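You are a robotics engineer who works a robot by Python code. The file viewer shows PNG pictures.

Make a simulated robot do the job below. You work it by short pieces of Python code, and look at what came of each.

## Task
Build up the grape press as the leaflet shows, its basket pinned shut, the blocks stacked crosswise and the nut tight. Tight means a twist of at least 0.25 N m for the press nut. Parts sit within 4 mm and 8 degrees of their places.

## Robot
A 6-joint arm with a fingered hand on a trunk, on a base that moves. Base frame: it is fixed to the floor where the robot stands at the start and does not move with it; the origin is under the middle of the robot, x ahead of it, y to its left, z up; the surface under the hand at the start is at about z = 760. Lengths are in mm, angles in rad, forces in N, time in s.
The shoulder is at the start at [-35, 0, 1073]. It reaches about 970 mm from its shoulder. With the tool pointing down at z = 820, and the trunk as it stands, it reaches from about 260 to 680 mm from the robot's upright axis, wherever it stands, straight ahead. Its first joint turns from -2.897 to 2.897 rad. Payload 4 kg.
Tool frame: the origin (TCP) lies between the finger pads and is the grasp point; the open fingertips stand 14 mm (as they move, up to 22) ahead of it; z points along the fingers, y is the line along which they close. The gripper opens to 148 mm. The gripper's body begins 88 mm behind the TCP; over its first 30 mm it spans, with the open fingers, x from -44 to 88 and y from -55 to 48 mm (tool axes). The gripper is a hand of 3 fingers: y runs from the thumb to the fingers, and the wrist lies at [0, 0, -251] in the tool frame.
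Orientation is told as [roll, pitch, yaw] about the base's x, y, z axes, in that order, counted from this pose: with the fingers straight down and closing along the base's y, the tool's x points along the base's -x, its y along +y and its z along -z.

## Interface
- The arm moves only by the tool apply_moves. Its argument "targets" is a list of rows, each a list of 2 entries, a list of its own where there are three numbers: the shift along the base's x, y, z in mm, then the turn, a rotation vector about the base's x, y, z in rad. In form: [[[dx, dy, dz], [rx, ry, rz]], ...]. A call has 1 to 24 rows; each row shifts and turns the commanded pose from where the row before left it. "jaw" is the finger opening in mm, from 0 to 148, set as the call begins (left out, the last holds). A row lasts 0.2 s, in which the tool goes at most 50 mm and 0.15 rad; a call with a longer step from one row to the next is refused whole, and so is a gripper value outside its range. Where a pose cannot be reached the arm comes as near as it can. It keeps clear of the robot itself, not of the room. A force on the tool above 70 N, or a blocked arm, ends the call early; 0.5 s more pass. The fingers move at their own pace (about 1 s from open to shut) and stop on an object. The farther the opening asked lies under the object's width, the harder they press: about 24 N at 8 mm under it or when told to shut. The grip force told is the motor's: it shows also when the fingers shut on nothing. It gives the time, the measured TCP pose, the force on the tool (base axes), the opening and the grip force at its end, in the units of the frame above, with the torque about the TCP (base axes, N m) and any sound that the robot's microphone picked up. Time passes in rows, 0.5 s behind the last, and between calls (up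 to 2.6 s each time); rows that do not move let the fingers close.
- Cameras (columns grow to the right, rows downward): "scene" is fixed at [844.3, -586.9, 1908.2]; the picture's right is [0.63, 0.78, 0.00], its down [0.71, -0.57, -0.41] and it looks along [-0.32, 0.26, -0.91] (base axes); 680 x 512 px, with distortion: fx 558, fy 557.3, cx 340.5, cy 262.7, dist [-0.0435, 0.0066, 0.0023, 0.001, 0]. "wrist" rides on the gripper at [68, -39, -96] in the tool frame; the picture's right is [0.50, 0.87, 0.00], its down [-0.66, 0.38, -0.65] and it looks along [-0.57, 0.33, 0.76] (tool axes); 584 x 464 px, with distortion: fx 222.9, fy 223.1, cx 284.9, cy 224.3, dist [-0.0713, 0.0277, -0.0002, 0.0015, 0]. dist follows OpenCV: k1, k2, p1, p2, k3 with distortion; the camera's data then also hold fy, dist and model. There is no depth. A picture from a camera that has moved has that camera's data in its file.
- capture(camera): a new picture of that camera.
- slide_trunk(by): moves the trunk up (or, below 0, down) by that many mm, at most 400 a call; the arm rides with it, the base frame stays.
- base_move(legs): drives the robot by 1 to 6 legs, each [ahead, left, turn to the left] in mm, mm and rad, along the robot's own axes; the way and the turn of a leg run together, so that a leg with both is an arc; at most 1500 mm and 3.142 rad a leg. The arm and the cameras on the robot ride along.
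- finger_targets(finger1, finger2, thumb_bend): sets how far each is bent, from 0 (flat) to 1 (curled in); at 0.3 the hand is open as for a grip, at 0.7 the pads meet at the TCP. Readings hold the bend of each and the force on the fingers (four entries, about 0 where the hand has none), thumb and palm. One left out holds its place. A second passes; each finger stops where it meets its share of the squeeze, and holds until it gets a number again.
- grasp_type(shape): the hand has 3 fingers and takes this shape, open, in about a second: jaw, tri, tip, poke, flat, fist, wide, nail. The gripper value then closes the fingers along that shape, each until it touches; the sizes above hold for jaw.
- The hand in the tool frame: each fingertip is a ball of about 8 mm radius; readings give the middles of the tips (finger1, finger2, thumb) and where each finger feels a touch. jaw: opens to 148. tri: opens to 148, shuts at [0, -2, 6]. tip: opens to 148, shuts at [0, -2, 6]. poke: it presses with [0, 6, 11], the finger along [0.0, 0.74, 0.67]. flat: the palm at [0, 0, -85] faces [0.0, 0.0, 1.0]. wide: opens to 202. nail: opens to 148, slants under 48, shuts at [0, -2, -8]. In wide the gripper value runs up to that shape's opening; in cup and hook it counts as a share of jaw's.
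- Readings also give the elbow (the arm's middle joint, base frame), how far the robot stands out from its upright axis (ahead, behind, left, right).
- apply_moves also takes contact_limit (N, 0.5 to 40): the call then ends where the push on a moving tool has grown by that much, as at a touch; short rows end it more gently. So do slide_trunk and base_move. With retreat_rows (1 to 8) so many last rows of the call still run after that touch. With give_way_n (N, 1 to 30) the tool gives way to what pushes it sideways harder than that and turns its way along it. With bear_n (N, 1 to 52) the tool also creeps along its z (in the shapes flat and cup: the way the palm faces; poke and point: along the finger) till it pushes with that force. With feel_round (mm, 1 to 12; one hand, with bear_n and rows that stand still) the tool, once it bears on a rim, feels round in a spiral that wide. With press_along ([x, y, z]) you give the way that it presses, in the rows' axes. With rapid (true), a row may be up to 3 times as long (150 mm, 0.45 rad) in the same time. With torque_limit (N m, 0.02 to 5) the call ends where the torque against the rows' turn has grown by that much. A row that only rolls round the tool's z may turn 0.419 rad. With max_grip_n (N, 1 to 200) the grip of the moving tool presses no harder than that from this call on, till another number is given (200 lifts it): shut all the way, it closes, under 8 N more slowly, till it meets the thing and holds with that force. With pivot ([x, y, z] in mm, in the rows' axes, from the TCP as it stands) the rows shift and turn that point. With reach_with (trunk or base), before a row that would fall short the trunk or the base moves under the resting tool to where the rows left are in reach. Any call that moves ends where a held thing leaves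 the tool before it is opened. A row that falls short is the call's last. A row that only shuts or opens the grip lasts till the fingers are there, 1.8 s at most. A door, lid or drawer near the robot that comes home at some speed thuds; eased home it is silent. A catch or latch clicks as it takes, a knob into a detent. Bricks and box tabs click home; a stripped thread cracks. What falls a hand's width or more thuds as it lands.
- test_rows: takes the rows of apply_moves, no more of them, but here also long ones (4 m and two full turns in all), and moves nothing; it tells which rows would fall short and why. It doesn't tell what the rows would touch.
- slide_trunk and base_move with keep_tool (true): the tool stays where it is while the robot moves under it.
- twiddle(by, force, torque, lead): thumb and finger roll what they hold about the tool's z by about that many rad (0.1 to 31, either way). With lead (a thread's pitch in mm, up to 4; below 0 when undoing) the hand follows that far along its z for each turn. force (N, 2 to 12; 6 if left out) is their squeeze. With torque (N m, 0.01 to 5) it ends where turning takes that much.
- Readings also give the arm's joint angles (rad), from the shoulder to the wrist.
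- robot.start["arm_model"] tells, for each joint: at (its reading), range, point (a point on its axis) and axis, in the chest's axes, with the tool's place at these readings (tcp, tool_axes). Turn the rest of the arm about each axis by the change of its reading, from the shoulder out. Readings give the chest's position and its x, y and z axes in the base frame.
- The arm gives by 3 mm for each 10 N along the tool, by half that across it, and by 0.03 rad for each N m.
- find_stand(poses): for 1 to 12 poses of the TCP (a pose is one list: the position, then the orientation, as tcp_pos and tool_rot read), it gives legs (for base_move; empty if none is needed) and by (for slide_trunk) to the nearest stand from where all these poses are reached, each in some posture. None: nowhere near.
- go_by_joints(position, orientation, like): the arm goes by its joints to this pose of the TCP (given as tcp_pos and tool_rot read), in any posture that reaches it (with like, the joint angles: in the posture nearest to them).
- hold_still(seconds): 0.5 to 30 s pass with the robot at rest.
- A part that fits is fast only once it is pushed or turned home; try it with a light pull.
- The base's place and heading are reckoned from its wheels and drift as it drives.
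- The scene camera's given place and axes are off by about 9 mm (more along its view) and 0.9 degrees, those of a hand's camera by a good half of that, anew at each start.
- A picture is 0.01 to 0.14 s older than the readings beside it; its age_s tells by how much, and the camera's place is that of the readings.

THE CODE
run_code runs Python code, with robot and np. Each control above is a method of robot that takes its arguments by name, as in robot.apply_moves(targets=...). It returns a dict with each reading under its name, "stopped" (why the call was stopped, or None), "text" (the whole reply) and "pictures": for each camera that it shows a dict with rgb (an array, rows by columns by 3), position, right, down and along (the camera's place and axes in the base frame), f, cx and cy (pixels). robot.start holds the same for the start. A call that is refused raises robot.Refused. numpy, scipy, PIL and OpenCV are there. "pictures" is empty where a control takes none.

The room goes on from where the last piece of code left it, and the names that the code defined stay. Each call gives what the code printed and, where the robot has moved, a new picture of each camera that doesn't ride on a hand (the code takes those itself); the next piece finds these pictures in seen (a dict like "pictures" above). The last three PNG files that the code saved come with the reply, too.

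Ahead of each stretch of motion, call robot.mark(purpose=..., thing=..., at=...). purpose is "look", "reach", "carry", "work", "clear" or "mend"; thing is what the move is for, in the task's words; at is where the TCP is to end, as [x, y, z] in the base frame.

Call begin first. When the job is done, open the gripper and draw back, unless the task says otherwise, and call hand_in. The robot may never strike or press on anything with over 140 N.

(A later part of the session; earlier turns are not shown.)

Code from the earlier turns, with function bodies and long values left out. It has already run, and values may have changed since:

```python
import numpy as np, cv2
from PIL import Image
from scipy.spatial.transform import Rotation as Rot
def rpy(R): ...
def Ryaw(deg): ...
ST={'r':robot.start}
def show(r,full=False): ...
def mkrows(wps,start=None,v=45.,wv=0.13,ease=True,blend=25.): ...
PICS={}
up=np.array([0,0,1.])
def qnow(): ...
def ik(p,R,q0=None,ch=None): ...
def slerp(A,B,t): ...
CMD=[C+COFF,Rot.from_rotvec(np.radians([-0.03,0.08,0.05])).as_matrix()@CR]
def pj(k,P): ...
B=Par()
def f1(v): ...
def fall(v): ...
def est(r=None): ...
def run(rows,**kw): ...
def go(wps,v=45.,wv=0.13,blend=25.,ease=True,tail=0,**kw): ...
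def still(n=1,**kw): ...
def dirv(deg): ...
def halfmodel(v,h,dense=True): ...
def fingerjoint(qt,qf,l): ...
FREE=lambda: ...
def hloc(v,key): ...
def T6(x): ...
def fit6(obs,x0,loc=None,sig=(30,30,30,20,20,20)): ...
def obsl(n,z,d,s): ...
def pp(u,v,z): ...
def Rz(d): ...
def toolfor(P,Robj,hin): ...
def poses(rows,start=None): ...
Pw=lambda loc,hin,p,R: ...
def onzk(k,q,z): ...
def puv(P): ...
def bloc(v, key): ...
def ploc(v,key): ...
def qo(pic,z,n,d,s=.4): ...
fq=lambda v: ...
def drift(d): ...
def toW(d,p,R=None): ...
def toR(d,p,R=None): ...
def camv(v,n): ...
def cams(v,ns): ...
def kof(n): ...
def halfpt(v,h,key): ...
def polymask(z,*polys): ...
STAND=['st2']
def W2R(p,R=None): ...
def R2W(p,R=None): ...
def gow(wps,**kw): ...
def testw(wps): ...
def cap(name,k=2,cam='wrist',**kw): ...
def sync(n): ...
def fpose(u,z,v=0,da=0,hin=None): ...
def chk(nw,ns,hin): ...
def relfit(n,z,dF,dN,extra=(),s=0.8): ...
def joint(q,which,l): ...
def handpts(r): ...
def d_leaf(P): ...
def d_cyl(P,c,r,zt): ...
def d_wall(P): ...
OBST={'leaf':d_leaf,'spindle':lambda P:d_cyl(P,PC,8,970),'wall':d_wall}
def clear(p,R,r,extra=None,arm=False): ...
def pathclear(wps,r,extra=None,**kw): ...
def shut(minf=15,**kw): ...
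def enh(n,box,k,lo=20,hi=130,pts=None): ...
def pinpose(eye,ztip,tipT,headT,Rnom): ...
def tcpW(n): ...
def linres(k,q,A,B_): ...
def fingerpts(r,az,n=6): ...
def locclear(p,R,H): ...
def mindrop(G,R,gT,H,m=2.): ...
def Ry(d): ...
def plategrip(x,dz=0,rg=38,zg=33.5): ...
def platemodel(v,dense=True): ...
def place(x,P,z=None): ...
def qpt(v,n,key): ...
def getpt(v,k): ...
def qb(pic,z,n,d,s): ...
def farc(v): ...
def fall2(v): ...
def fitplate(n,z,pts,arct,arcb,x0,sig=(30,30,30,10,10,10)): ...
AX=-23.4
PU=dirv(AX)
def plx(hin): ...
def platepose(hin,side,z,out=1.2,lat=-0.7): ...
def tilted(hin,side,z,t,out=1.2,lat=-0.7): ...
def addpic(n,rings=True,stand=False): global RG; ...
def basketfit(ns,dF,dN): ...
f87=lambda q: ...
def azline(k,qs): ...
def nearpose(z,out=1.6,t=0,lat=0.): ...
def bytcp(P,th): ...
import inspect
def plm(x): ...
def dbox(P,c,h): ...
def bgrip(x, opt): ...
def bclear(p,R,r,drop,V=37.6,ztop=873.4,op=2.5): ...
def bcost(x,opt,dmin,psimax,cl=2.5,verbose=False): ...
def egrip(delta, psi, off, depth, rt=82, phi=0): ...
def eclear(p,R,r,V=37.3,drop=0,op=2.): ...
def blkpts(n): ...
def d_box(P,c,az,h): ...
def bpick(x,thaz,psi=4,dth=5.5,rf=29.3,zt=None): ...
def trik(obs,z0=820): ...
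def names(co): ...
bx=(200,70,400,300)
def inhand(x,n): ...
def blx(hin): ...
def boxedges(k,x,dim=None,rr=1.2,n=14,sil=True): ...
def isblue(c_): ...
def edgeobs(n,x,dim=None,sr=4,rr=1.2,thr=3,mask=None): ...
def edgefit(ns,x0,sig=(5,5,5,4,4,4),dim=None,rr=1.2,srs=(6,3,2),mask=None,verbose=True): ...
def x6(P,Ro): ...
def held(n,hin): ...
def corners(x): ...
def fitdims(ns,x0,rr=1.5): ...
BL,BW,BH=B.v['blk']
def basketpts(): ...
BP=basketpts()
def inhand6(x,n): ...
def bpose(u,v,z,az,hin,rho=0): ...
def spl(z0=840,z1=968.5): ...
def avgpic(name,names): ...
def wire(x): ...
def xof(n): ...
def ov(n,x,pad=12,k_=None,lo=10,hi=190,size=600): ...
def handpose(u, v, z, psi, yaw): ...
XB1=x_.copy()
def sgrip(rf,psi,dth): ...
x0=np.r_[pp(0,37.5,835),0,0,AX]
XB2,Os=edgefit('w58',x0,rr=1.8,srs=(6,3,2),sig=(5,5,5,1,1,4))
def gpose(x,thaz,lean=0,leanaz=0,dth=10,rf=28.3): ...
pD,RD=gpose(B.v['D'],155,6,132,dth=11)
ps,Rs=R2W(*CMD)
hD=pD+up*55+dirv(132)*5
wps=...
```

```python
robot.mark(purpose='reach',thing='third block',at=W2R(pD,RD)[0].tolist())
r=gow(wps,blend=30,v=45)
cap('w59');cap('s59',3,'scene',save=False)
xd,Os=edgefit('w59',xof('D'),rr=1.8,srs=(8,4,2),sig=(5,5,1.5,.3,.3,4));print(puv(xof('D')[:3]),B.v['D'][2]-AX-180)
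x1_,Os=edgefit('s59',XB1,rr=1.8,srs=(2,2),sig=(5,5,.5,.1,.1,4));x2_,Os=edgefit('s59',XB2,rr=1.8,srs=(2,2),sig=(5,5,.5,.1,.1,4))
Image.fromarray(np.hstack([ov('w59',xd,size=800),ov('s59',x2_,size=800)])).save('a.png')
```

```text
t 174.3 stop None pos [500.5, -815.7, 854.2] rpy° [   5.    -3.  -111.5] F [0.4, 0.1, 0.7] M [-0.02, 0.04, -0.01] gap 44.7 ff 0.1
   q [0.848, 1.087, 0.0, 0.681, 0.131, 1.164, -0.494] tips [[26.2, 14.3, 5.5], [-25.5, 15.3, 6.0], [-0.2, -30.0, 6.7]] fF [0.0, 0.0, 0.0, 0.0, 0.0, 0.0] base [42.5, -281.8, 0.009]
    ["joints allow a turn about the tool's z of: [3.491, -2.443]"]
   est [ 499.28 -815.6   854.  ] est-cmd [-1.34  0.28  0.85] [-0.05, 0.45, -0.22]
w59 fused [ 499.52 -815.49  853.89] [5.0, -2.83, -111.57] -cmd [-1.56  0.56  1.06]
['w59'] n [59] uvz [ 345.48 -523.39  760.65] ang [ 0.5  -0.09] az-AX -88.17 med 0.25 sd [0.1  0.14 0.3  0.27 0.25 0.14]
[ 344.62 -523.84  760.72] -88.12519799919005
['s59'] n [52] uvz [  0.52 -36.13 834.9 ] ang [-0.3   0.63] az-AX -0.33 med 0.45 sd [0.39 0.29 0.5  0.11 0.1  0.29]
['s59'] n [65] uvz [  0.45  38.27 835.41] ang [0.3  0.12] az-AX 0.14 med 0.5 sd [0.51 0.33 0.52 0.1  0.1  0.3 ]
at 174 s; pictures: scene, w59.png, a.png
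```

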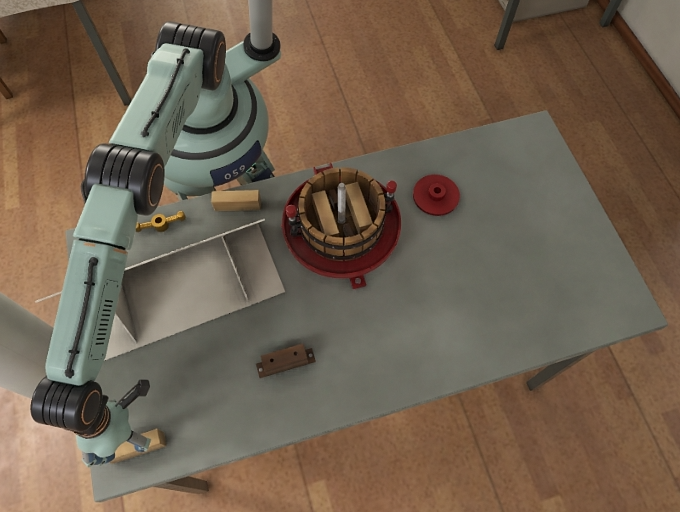

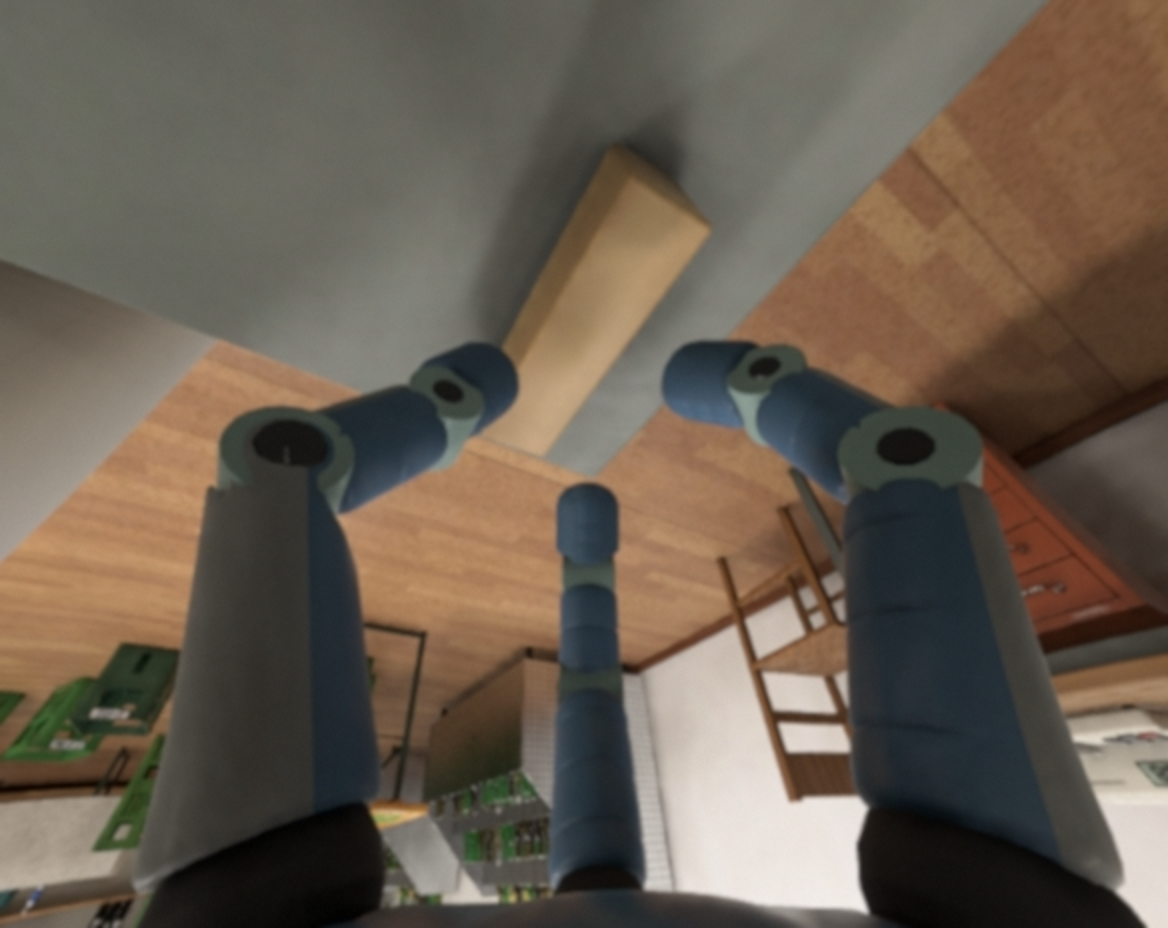

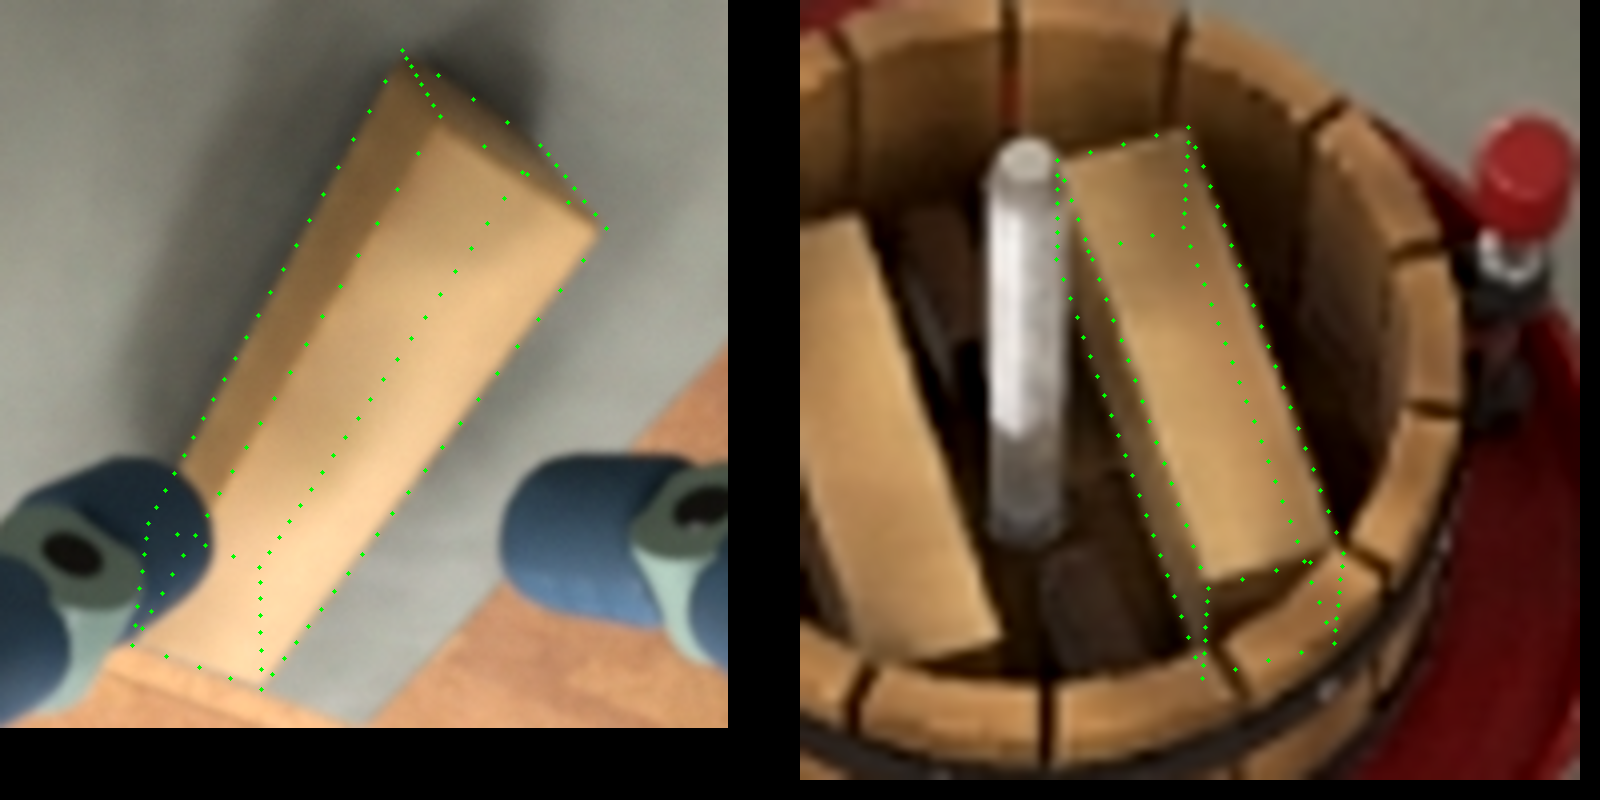

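```python
pD,RD=gpose([xd[0],xd[1],xd[5]],155,6,132,dth=11)
CMD[0]=(CMD[0]+PICS['w59']['fz'][0])/2
r=gow([(pD,RD)],v=18,jaw=68)
cap('w60',save=False);print(tcpW('w60')[0]-pD)
xd2,Os=edgefit('w60',xd,rr=1.8,sig=(5,5,2,.3,.3,4));hin_=inhand6(xd2,'w60');print(hin_[0]+hin_[1]@[0,0,BH-11])
```

```text
t 175.7 stop None pos [504.7, -820.6, 799.8] rpy° [   5.    -3.  -111.5] F [-0.5, -0.1, -0.4] M [-0.01, 0.02, 0.03] gap 67.3 ff 0.1
   q [0.836, 1.208, 0.0, 0.59, 0.129, 1.133, -0.487] tips [[36.6, 22.1, 6.0], [-35.6, 21.4, 6.1], [0.4, -42.3, 6.5]] fF [0.0, 0.0, 0.1, 0.0, 0.1, 0.1] base [42.6, -281.8, 0.009]
    ["joints allow a turn about the tool's z of: [3.491, -2.443]"]
   est [ 504.12 -820.31  799.13] est-cmd [-0.81 -0.76  0.98] [-0.07, 0.48, -0.12]
w60 fused [ 504.24 -819.94  798.76] [4.96, -2.91, -111.51] -cmd [-0.98 -0.57  0.86]
[-0.69 -0.39  0.6 ]
['w60'] n [70] uvz [ 344.18 -523.    761.11] ang [ 0.87 -0.32] az-AX -87.83 med 0.53 sd [0.07 0.1  0.18 0.27 0.17 0.12]
[ 0.91 -7.39  6.21]
at 176 s; pictures: scene
```

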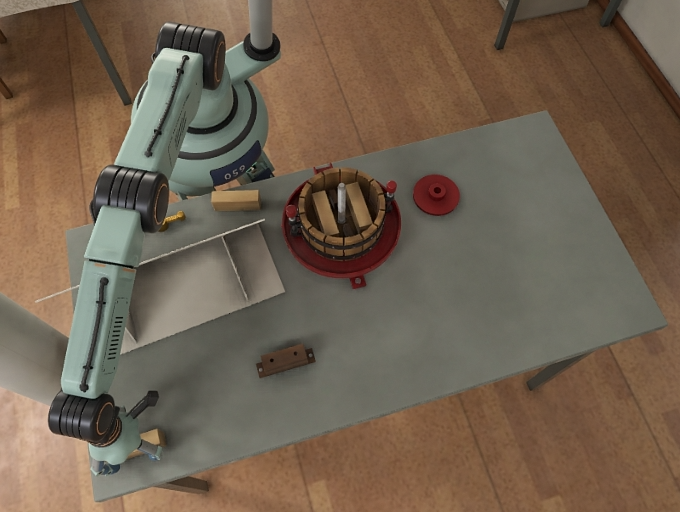

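```python
r=still(3,jaw=36,max_grip_n=9)
cap('w61',save=False)
xd2,Os=edgefit('w61',xd2,rr=1.8,sig=(5,5,2,2,2,4));HD=inhand6(xd2,'w61');print(HD)
ZL1=877.
OBST['l1']=lambda P:np.minimum(d_box(P,XB1[:3]+up*BH/2,AX,B.v['blk']/2),d_box(P,XB2[:3]+up*BH/2,AX,B.v['blk']/2))
ps,Rs=R2W(*CMD)
ph,Rh=bpose(37.6,0,908,AX+270,HD);print(puv(ph),np.degrees(rpy(Rh)))
def rslerp(Ra,Rb,t,dyaw):
    Q=Rot.from_matrix(Rz(-dyaw)@Rb@Ra.T).as_rotvec();return Rz(dyaw*t)@Rot.from_rotvec(Q*t).as_matrix()@Ra
dy=AX+270-xd2[5];print(dy)
wps=[(ps+up*55+dirv(132)*12,Rs),(pp(285,-330,930),rslerp(Rs,Rh,.3,dy)),(pp(190,-70,995),rslerp(Rs,Rh,.8,dy)),(ph+up*45+PU*12,Rh),(ph,Rh)]
pathclear(wps,[24,24,29],blx(HD),blend=30,v=40);print(clear(*bpose(37.6,0,ZL1,AX+270,HD),33))
```

```text
t 177.0 stop None pos [504.5, -820.6, 799.5] rpy° [   5.    -3.  -111.5] F [0.1, 0.0, -0.4] M [-0.04, 0.0, -0.04] gap 39.3 ff 9.0
   q [0.838, 1.208, 0.0, 0.592, 0.129, 1.131, -0.487] tips [[18.1, 12.5, 4.1], [-18.6, 13.0, 4.2], [0.3, -27.9, 5.7]] fF [4.9, 4.9, 0.0, 0.1, 9.7, 0.1] base [42.6, -281.8, 0.009]
    ['mean force: [0.05, 0.0, -0.17]', 'touch: [[17.5, 6.8, 3.8], [-18.1, 7.3, 3.8], [-0.8, -22.7, 6.3]]', "joints allow a turn about the tool's z of: [3.491, -2.443]"]
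   est [ 503.5  -820.8   798.75] est-cmd [-1.43 -1.26  0.59] [-0.08, 0.48, -0.18]
w61 fused [ 503.9  -820.16  798.5 ] [4.96, -2.92, -111.56] -cmd [-1.47 -0.88  0.49]
['w61'] n [61] uvz [ 344.88 -523.26  761.76] ang [-1.51 -0.24] az-AX -87.88 med 0.64 sd [0.1  0.1  0.2  0.34 0.2  0.15]
(array([ 2.61, -9.51, 35.88]), array([[ 1.  , -0.01, -0.05],
       [-0.01, -1.  ,  0.06],
       [-0.06, -0.06, -1.  ]]))
[ 30.27   0.67 944.47] [ 3.44 -3.14 66.11]
177.88232651431167
28 rows, clearances {'leaf': 70.54, 'spindle': 10.55, 'wall': 9.77, 'pins': 47.09, 'pillar': 197.16, 'rack': 97.01, 'l1': 31.02, 'arm': 65.57, 'q4': 0.66, 'q7': 0.33}
{'leaf': 70.1487057261201, 'spindle': 14.49121357671719, 'wall': 10.081494759937232, 'pins': 44.62622994456589, 'pillar': 572.8101971857775, 'rack': 246.33563933160116, 'l1': 22.770014199694074}
at 177 s; pictures: scene
```

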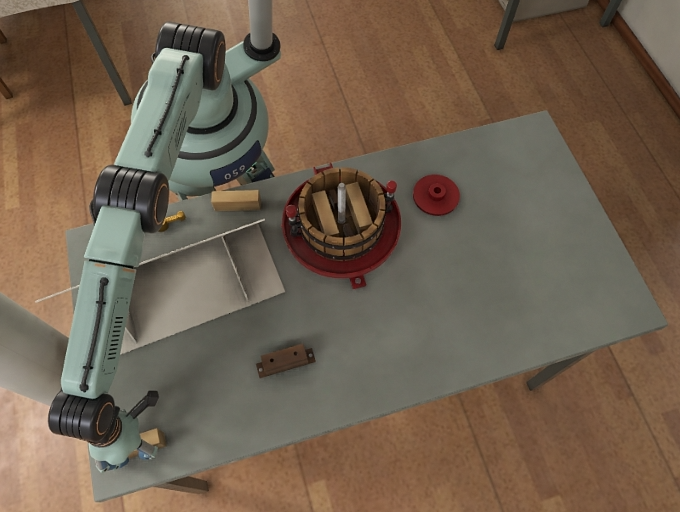

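```python
wps=[(ps+up*55+dirv(132)*12,rslerp(Rs,Rh,.04,dy)),(pp(285,-330,930),rslerp(Rs,Rh,.36,dy)),(pp(190,-70,995),rslerp(Rs,Rh,.72,dy)),(ph+up*45+PU*14,rslerp(Rs,Rh,.95,dy)),(ph,Rh)]
o_=pathclear(wps,[24,24,29],blx(HD),blend=30,v=45,wv=.146)
rows=mkrows([W2R(*w_) for w_ in wps],start=tuple(CMD),blend=30,v=45,wv=.146);print(len(rows),max(np.linalg.norm(r_[1]) for r_ in rows),max(np.linalg.norm(r_[0]) for r_ in rows))
if len(rows)<=24 and max(np.linalg.norm(r_[1]) for r_ in rows)<.15 and min(o_[k_] for k_ in('spindle','wall','leaf','pins'))>8:
    robot.mark(purpose='carry',thing='third block',at=W2R(*bpose(37.6,0,ZL1,AX+270,HD))[0].tolist())
    r=run(rows)
    cap('w62');cap('s62',3,'scene',save=False)
    print(puv(held('w62',HD)[:3]));xb,Os=edgefit('w62',held('w62',HD),rr=1.8,srs=(6,3,2));print(inhand6(xb,'w62'))
    Image.fromarray(enh('w62',(140,10,500,300),4,10,190,pts=pj(kof('w62'),np.vstack([BP,corners(xb),corners(XB1),corners(XB2)])))).save('a.png')
```

```text
23 rows, clearances {'leaf': 70.54, 'spindle': 10.55, 'wall': 9.77, 'pins': 47.09, 'pillar': 195.71, 'rack': 100.16, 'l1': 31.02, 'arm': 66.43, 'q4': 0.66, 'q7': 0.34}
23 0.1459683657555682 37.16880315846529
t 182.0 stop None pos [414.2, -213.2, 944.5] rpy° [ 2.9 -3.4 66.2] F [1.0, -0.3, -1.1] M [0.01, -0.02, 0.05] gap 39.0 ff 8.8
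   q [-0.112, 0.141, 0.0, 2.07, 0.086, 0.775, -2.667] tips [[19.2, 10.5, 3.8], [-19.2, 12.0, 4.2], [-0.1, -28.9, 6.9]] fF [5.3, 5.6, 0.0, 0.0, 11.0, 0.0] base [42.6, -281.8, 0.009]
    ['touch: [[19.0, 5.3, 4.2], [-19.7, 6.1, 4.0], [0.2, -23.8, 6.6]]', "joints allow a turn about the tool's z of: [5.585, -0.349]"]
   est [ 413.43 -212.92  944.07] est-cmd [-1.11 -1.29 -0.09] [0.14, -0.69, -0.24]
w62 fused [ 414.33 -212.55  944.37] [2.88, -3.48, 66.21] -cmd [-0.29 -1.31  0.3 ]
[ 38.12  -0.71 908.28]
['w62'] n [61] uvz [ 39.15  -0.75 907.88] ang [-0.39  0.32] az-AX -89.85 med 0.54 sd [0.1  0.1  0.22 0.32 0.19 0.13]
(array([  2.66, -10.56,  36.22]), array([[ 1.  , -0.01, -0.06],
       [-0.01, -1.  ,  0.04],
       [-0.06, -0.04, -1.  ]]))
at 182 s; pictures: scene, w62.png, a.png
```

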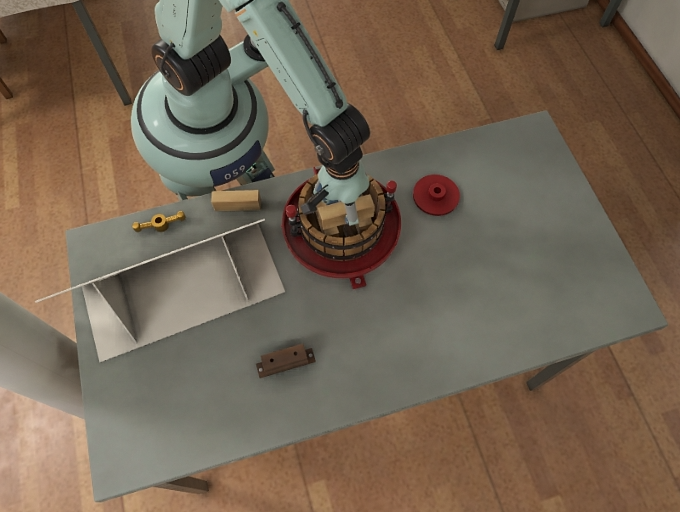

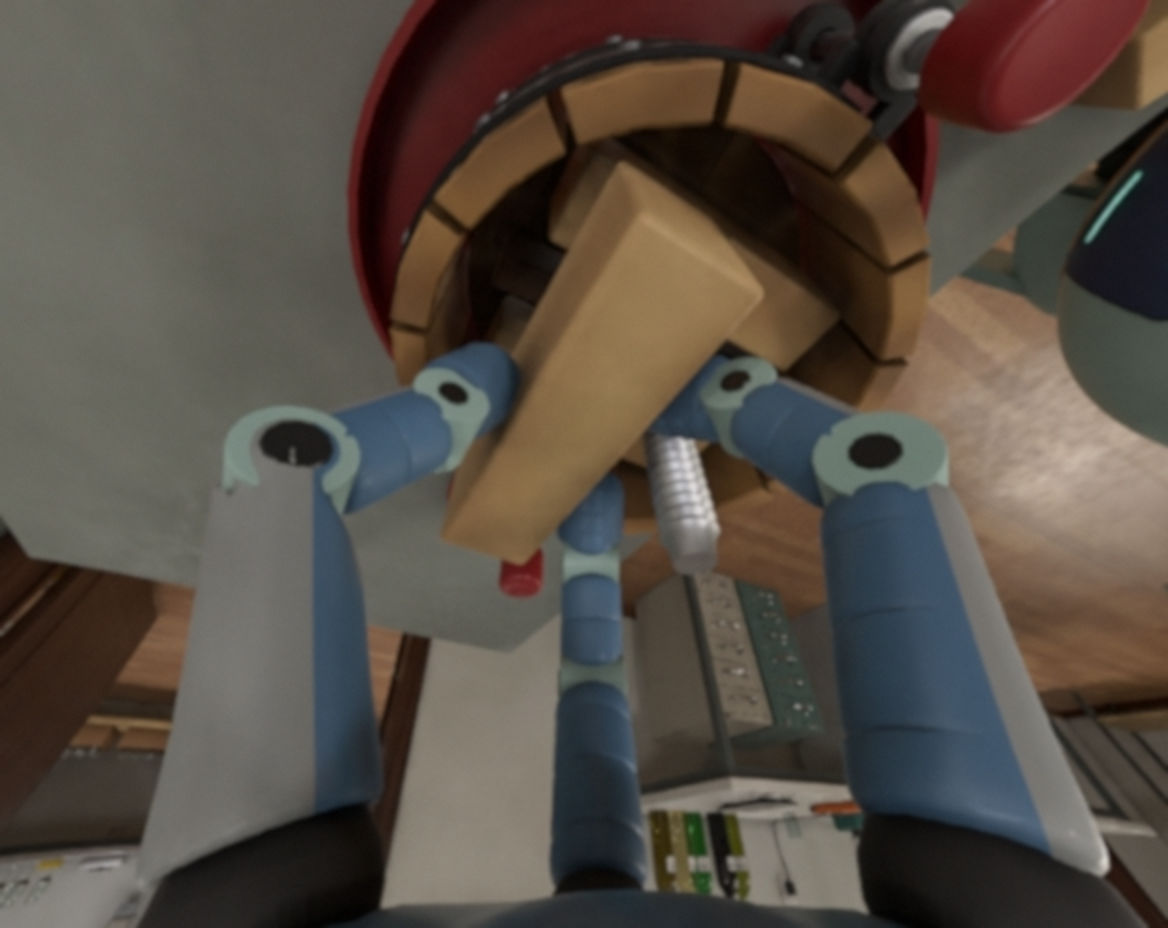

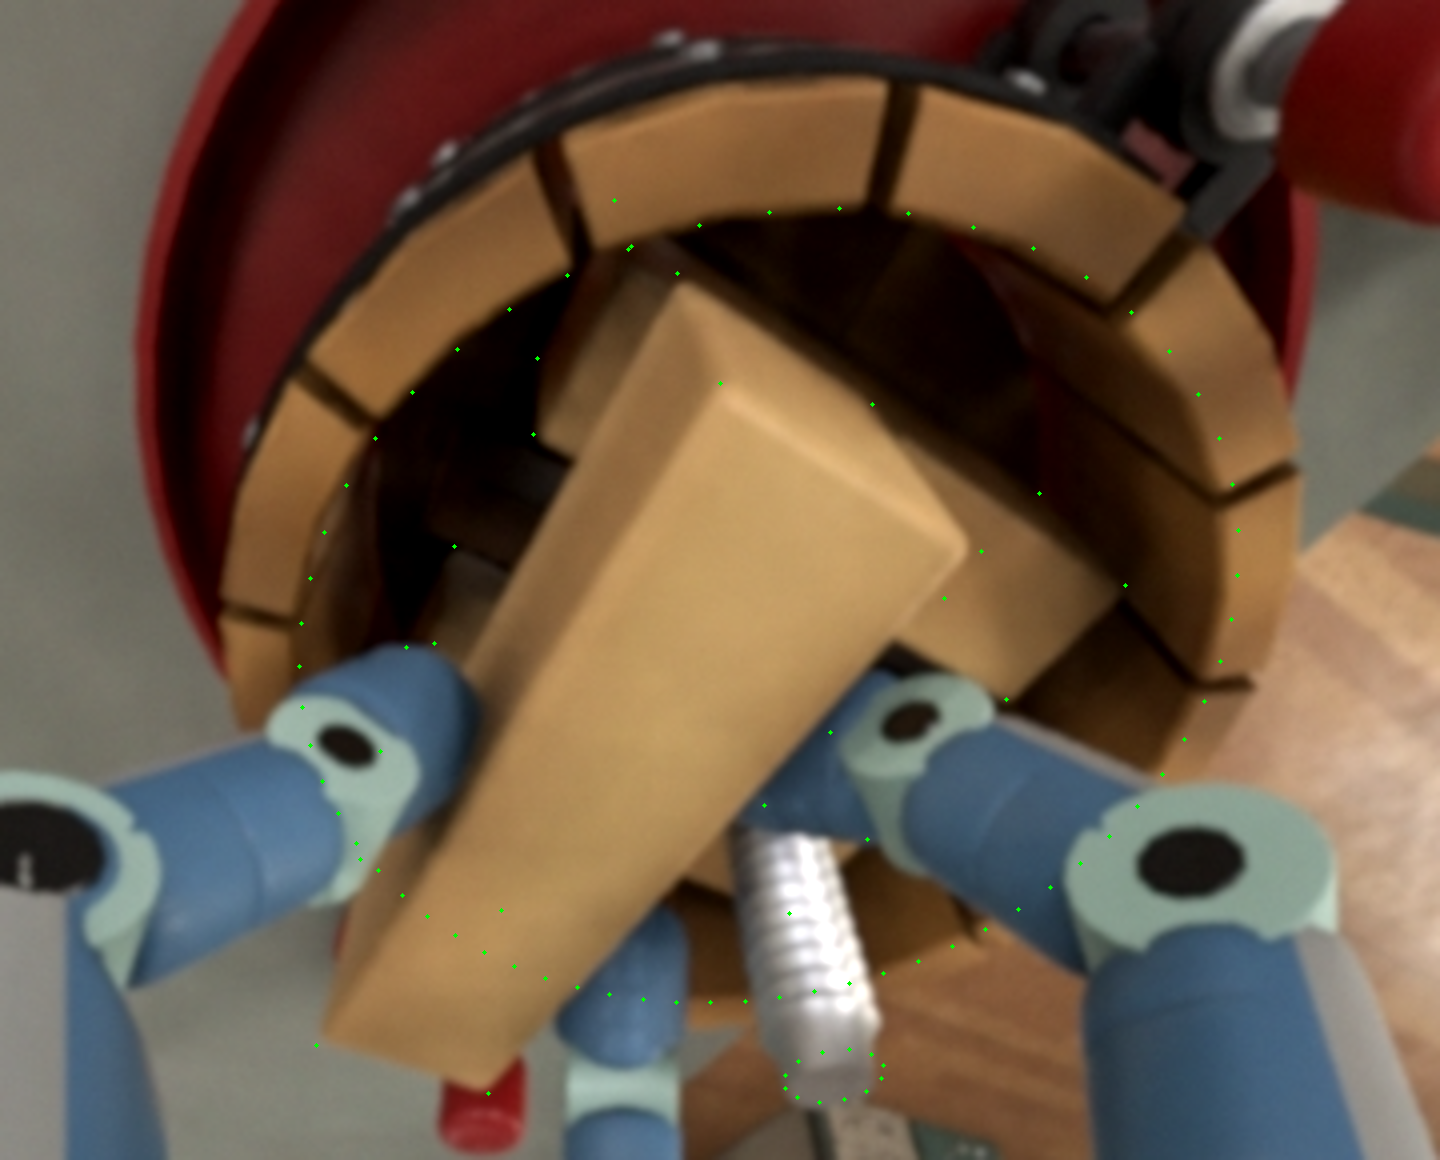

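```python
HD=inhand6(xb,'w62')
CMD[0]=(CMD[0]+PICS['w62']['fz'][0])/2
r=gow([bpose(37.4,0,896,AX+270,HD),bpose(37.5,0,882,AX+270,HD)],v=8,blend=4,ease=False,contact_limit=2.5)
if not r['stopped']: r=gow([bpose(37.5,0,873,AX+270,HD)],v=1.8,ease=False,contact_limit=2.)
cap('w63',save=False)
xb,Os=edgefit('w63',held('w63',HD),rr=1.8,srs=(3,2));print(puv(held('w63',HD)[:3]))
```

```text
t 183.4 stop None pos [413.2, -211.7, 918.6] rpy° [ 2.5 -3.4 66.2] F [-0.3, -0.2, -0.7] M [-0.05, 0.03, 0.0] gap 39.0 ff 8.5
   q [-0.117, 0.183, 0.0, 2.1, 0.082, 0.698, -2.663] tips [[19.2, 10.5, 3.8], [-19.2, 12.0, 4.2], [-0.1, -28.9, 6.9]] fF [5.5, 5.4, 0.1, 0.0, 11.0, 0.0] base [42.6, -281.8, 0.009]
    ['touch: [[18.8, 5.5, 3.9], [-19.0, 5.5, 4.6], [0.0, -24.1, 6.4]]', "joints allow a turn about the tool's z of: [5.585, -0.349]"]
   est [ 412.3  -211.82  918.43] est-cmd [-0.67 -0.9   0.01] [0.18, -0.09, 0.08]
t 184.4 stop stopped in row 3: the force on the tool changed by as much as was asked; the commanded pose now lies on the row's line, as far along as the tool got pos [413.3, -211.9, 917.7] rpy° [ 2.3 -3.4 66.2] F [0.7, 0.0, 0.0] M [-0.05, 0.0, 0.0] gap 39.1 ff 9.0
   q [-0.119, 0.185, 0.0, 2.101, 0.082, 0.693, -2.662] tips [[19.2, 10.5, 3.8], [-18.6, 12.3, 5.3], [-0.1, -28.9, 6.9]] fF [5.9, 5.7, 0.0, 0.1, 11.6, 0.0] base [42.6, -281.8, 0.009]
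    ['touch: [[19.3, 6.2, 3.8], [-18.9, 5.2, 4.2], [-0.3, -24.1, 5.7]]', "joints allow a turn about the tool's z of: [5.585, -0.349]", "stopped in row 3: the force on the tool changed by as much as was asked; the commanded pose now lies on the row's line, as far along as the tool got"]
   est [ 412.41 -211.55  917.48] est-cmd [0. 0. 0.] [0.0, 0.0, 0.0]
w63 fused [ 412.61 -211.18  917.39] [2.36, -3.35, 66.21] -cmd [ 0.28  0.53 -0.13]
['w63'] n [59] uvz [ 37.65   0.29 880.74] ang [1.58 0.75] az-AX 89.54 med 0.69 sd [0.12 0.12 0.26 0.38 0.26 0.17]
[ 37.35  -0.24 880.99]
at 184 s; pictures: scene
```

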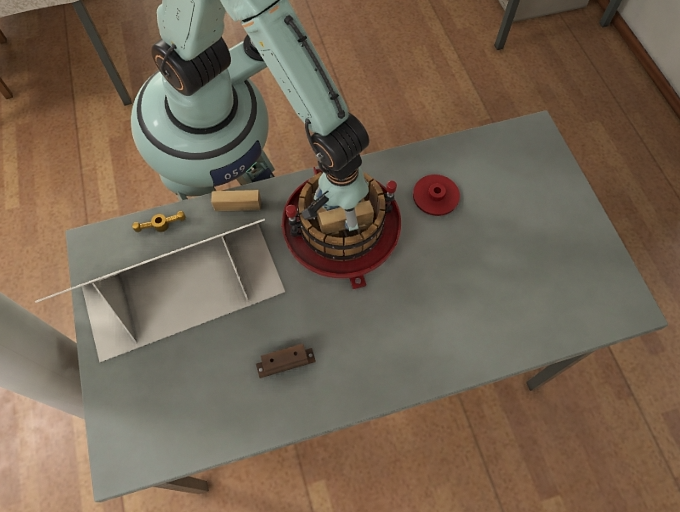

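```python
robot.mark(purpose='clear',thing='third block',at=(CMD[0]+up*90).tolist())
r=still(1,jaw=50)
cap('w64',save=False);cap('s64',3,'scene',save=False)
x0=xb.copy();x0[3:5]=0
XB3,Os=edgefit('w64',x0,rr=1.8,srs=(6,3,2),sig=(5,5,5,1,1,4))
Image.fromarray(enh('w64',bx,5,5,170,pts=np.vstack([pj(kof('w64'),corners(XB3)),[o_[1] for o_ in Os[0][1]]]))).save('a.png')
Image.fromarray(enh('s64',(305,180,385,250),12,10,190,pts=pj(kof('s64'),np.vstack([wire(XB3)])))).save('b.png')
```

```text
t 185.7 stop None pos [413.8, -211.6, 917.3] rpy° [ 2.3 -3.4 66.2] F [0.2, -0.2, -0.1] M [0.02, -0.03, -0.01] gap 50.5 ff 0.0
   q [-0.117, 0.187, 0.0, 2.098, 0.082, 0.695, -2.663] tips [[27.3, 15.9, 4.7], [-27.7, 15.9, 5.6], [0.5, -32.7, 4.5]] fF [0.0, 0.1, 0.1, 0.1, 0.0, 0.1] base [42.6, -281.8, 0.009]
    ['mean force: [-0.39, 0.0, 0.37]', "joints allow a turn about the tool's z of: [5.585, -0.349]"]
   est [ 413.08 -211.71  917.21] est-cmd [ 0.68 -0.16 -0.27] [-0.01, 0.03, -0.02]
w64 fused [ 413.28 -211.54  917.21] [2.37, -3.38, 66.2] -cmd [ 1.25  0.02 -0.39]
['w64'] n [60] uvz [ 38.12  -0.   880.56] ang [1.64 0.48] az-AX 89.56 med 0.61 sd [0.11 0.12 0.27 0.38 0.23 0.14]
at 186 s; pictures: scene, a.png, b.png
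```

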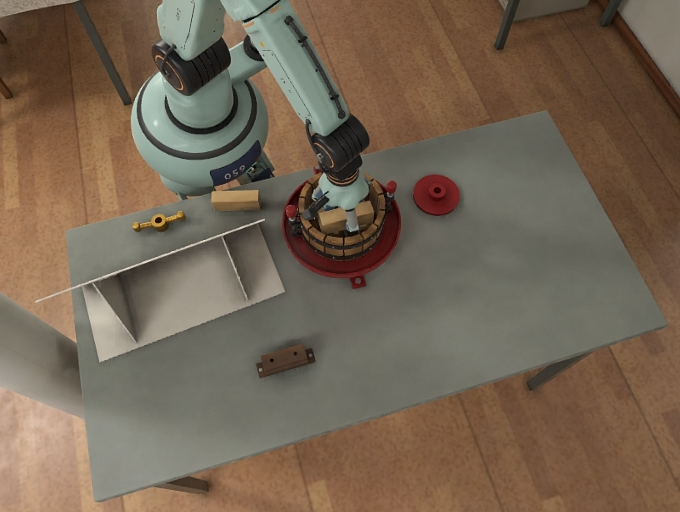

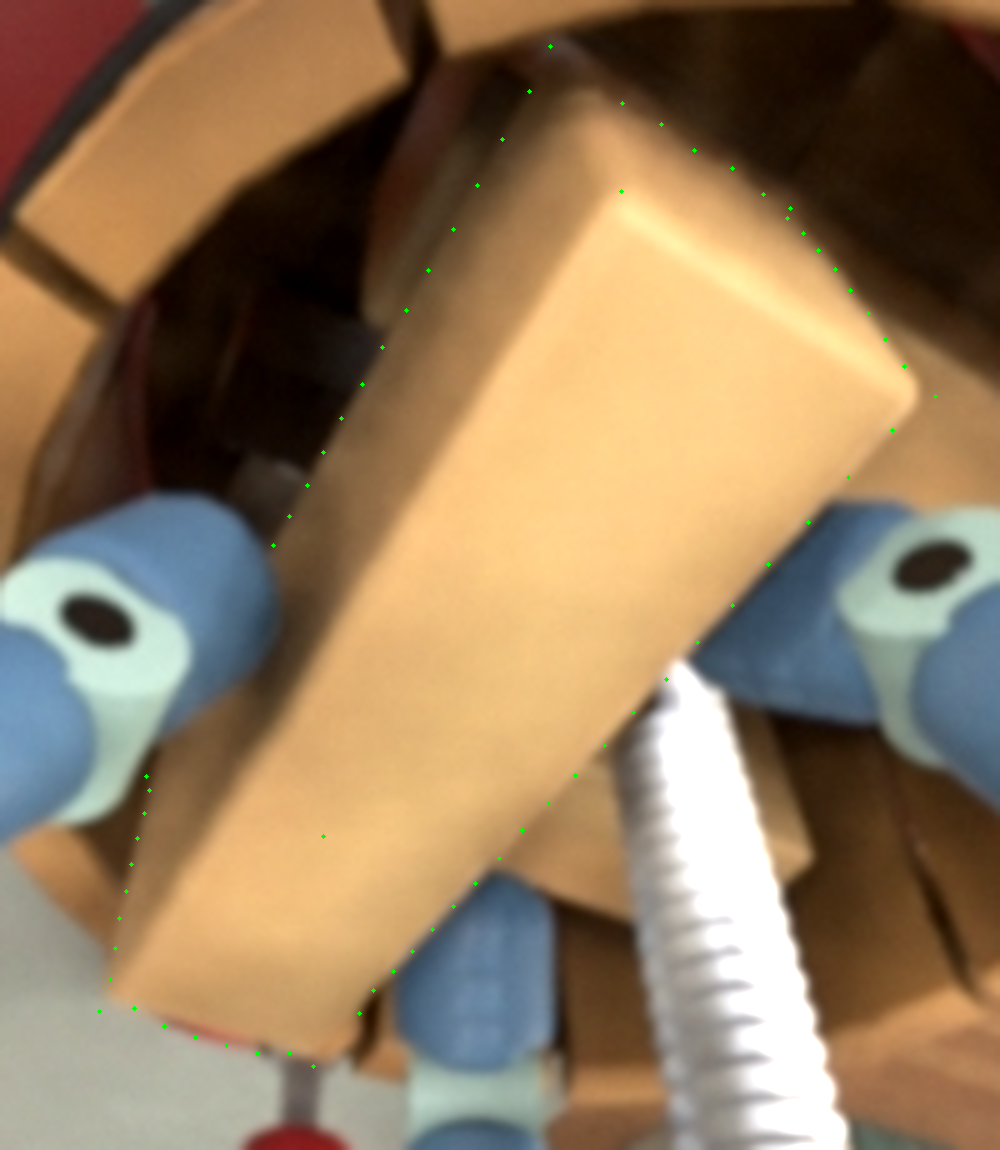

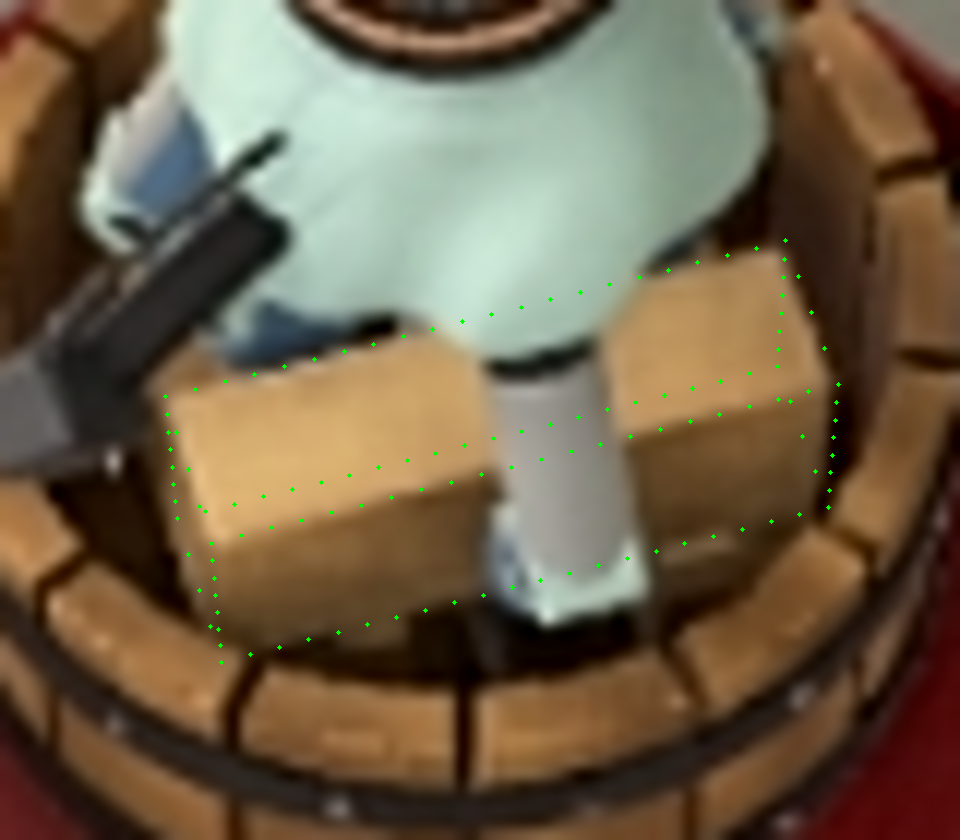

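```python
XB3=np.r_[pp(37.5,0,880.5),0,0,AX+90]
OBST['l2']=lambda P:d_box(P,pp(37.5,0,900),AX+90,np.array([55,15,22.5]))
sync('w64');ps,Rs=R2W(*CMD)
Rm=Ryaw(-20);print(np.degrees(rpy(Rm)))
wps=[(ps+up*85,Rs),(pp(-20,-15,1015),rslerp(Rs,Rm,.35,-86)),(pp(-85,-50,1005),Rm)]
pathclear(wps,33,blend=25,v=40,wv=.146);print(testw(wps))
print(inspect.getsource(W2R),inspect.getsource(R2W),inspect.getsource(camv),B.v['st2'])
pA,RA=gpose(B.v['A'],142,0,0,dth=11)
print(robot.find_stand(poses=[list(map(float,W2R(pA,RA)[0]))+list(map(float,rpy(RA))),[452,41,780,0,0,-1.0],[105,-513,785,0,0,-2.],[387,-201,1010,0,0,-2.]]))
```

```text
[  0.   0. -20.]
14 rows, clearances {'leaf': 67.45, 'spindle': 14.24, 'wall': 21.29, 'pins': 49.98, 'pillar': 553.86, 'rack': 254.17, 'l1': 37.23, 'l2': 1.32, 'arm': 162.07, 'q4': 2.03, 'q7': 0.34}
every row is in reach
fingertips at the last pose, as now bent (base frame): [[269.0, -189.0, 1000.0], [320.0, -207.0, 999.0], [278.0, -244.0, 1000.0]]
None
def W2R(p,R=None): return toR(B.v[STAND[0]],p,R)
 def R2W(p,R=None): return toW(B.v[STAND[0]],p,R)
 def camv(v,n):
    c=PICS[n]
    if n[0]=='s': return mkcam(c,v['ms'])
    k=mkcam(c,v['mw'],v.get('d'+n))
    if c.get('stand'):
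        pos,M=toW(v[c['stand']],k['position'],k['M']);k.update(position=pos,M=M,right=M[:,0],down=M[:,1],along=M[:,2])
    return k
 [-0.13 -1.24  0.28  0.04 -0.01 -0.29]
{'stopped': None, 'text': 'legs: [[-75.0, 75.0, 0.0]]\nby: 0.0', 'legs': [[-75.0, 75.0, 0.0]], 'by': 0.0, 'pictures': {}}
at 186 s; pictures: scene
```

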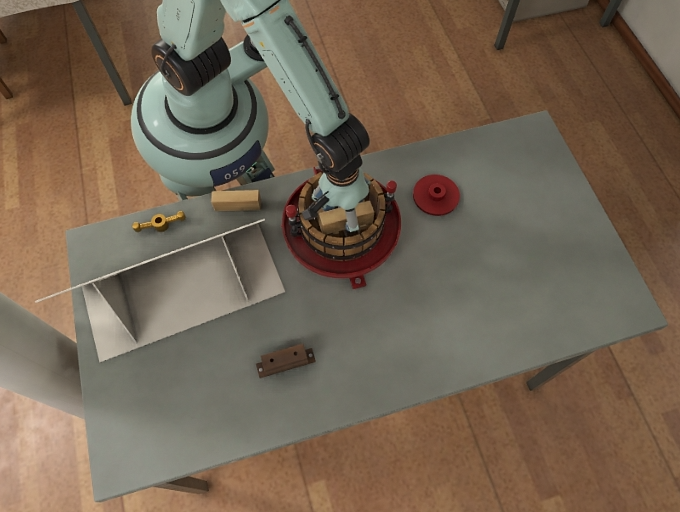

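```python
robot.mark(purpose='clear',thing='third block',at=W2R(*wps[-1])[0].tolist())
r=gow(wps,blend=25,v=40,wv=.146)
cap('w65');cap('s65',3,'scene',save=False)
if not r['stopped']:
    robot.mark(purpose='reach',thing='fourth block',at=CMD[0].tolist())
    r=robot.base_move(legs=[[-45,170,0]],keep_tool=True);ST['r']=r;show(r)
    CMD[0],CMD[1]=est(r)
    B.add('st3',B.v['st2'].copy(),[15,15,.7,.1,.1,2]);STAND[0]='st3'
    cap('w66');cap('s66',3,'scene',save=False)
```

```text
t 189.0 stop None pos [288.9, -212.6, 1005.3] rpy° [ -0.2  -0.1 -20.2] F [-0.2, 0.1, 0.2] M [0.01, 0.01, 0.01] gap 51.3 ff 0.0
   q [-0.257, -0.26, 0.0, 2.363, -0.059, 0.876, -0.916] tips [[27.9, 15.8, 5.0], [-28.7, 16.1, 6.1], [0.4, -33.7, 6.7]] fF [0.0, 0.1, 0.0, 0.0, 0.0, 0.0] base [42.6, -281.8, 0.009]
    ["joints allow a turn about the tool's z of: [3.84, -2.094]"]
   est [ 288.32 -212.38 1005.21] est-cmd [-0.32  0.58  0.5 ] [-0.15, -0.0, -0.46]
w65 fused [ 288.81 -212.61 1005.  ] [-0.16, 0.0, -20.16] -cmd [0.24 0.5  0.41]
t 193.1 stop None pos [287.1, -212.2, 1004.9] rpy° [ -0.3  -0.2 -19.9] F [-0.2, 0.8, -0.4] M [-0.01, 0.0, 0.01] gap 51.3 ff 0.0
   q [0.342, -0.12, 0.0, 2.215, 0.07, 0.887, -1.593] tips [[27.9, 15.8, 5.0], [-28.7, 16.1, 6.1], [0.4, -33.7, 6.7]] fF [0.1, 0.0, 0.1, 0.1, 0.0, 0.1] base [-9.4, -111.7, 0.012]
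w66 fused [ 287.09 -211.86 1005.75] [-0.16, -0.13, -19.89] -cmd [0.6  0.   0.04]
at 193 s; pictures: scene, w65.png, w66.png
```

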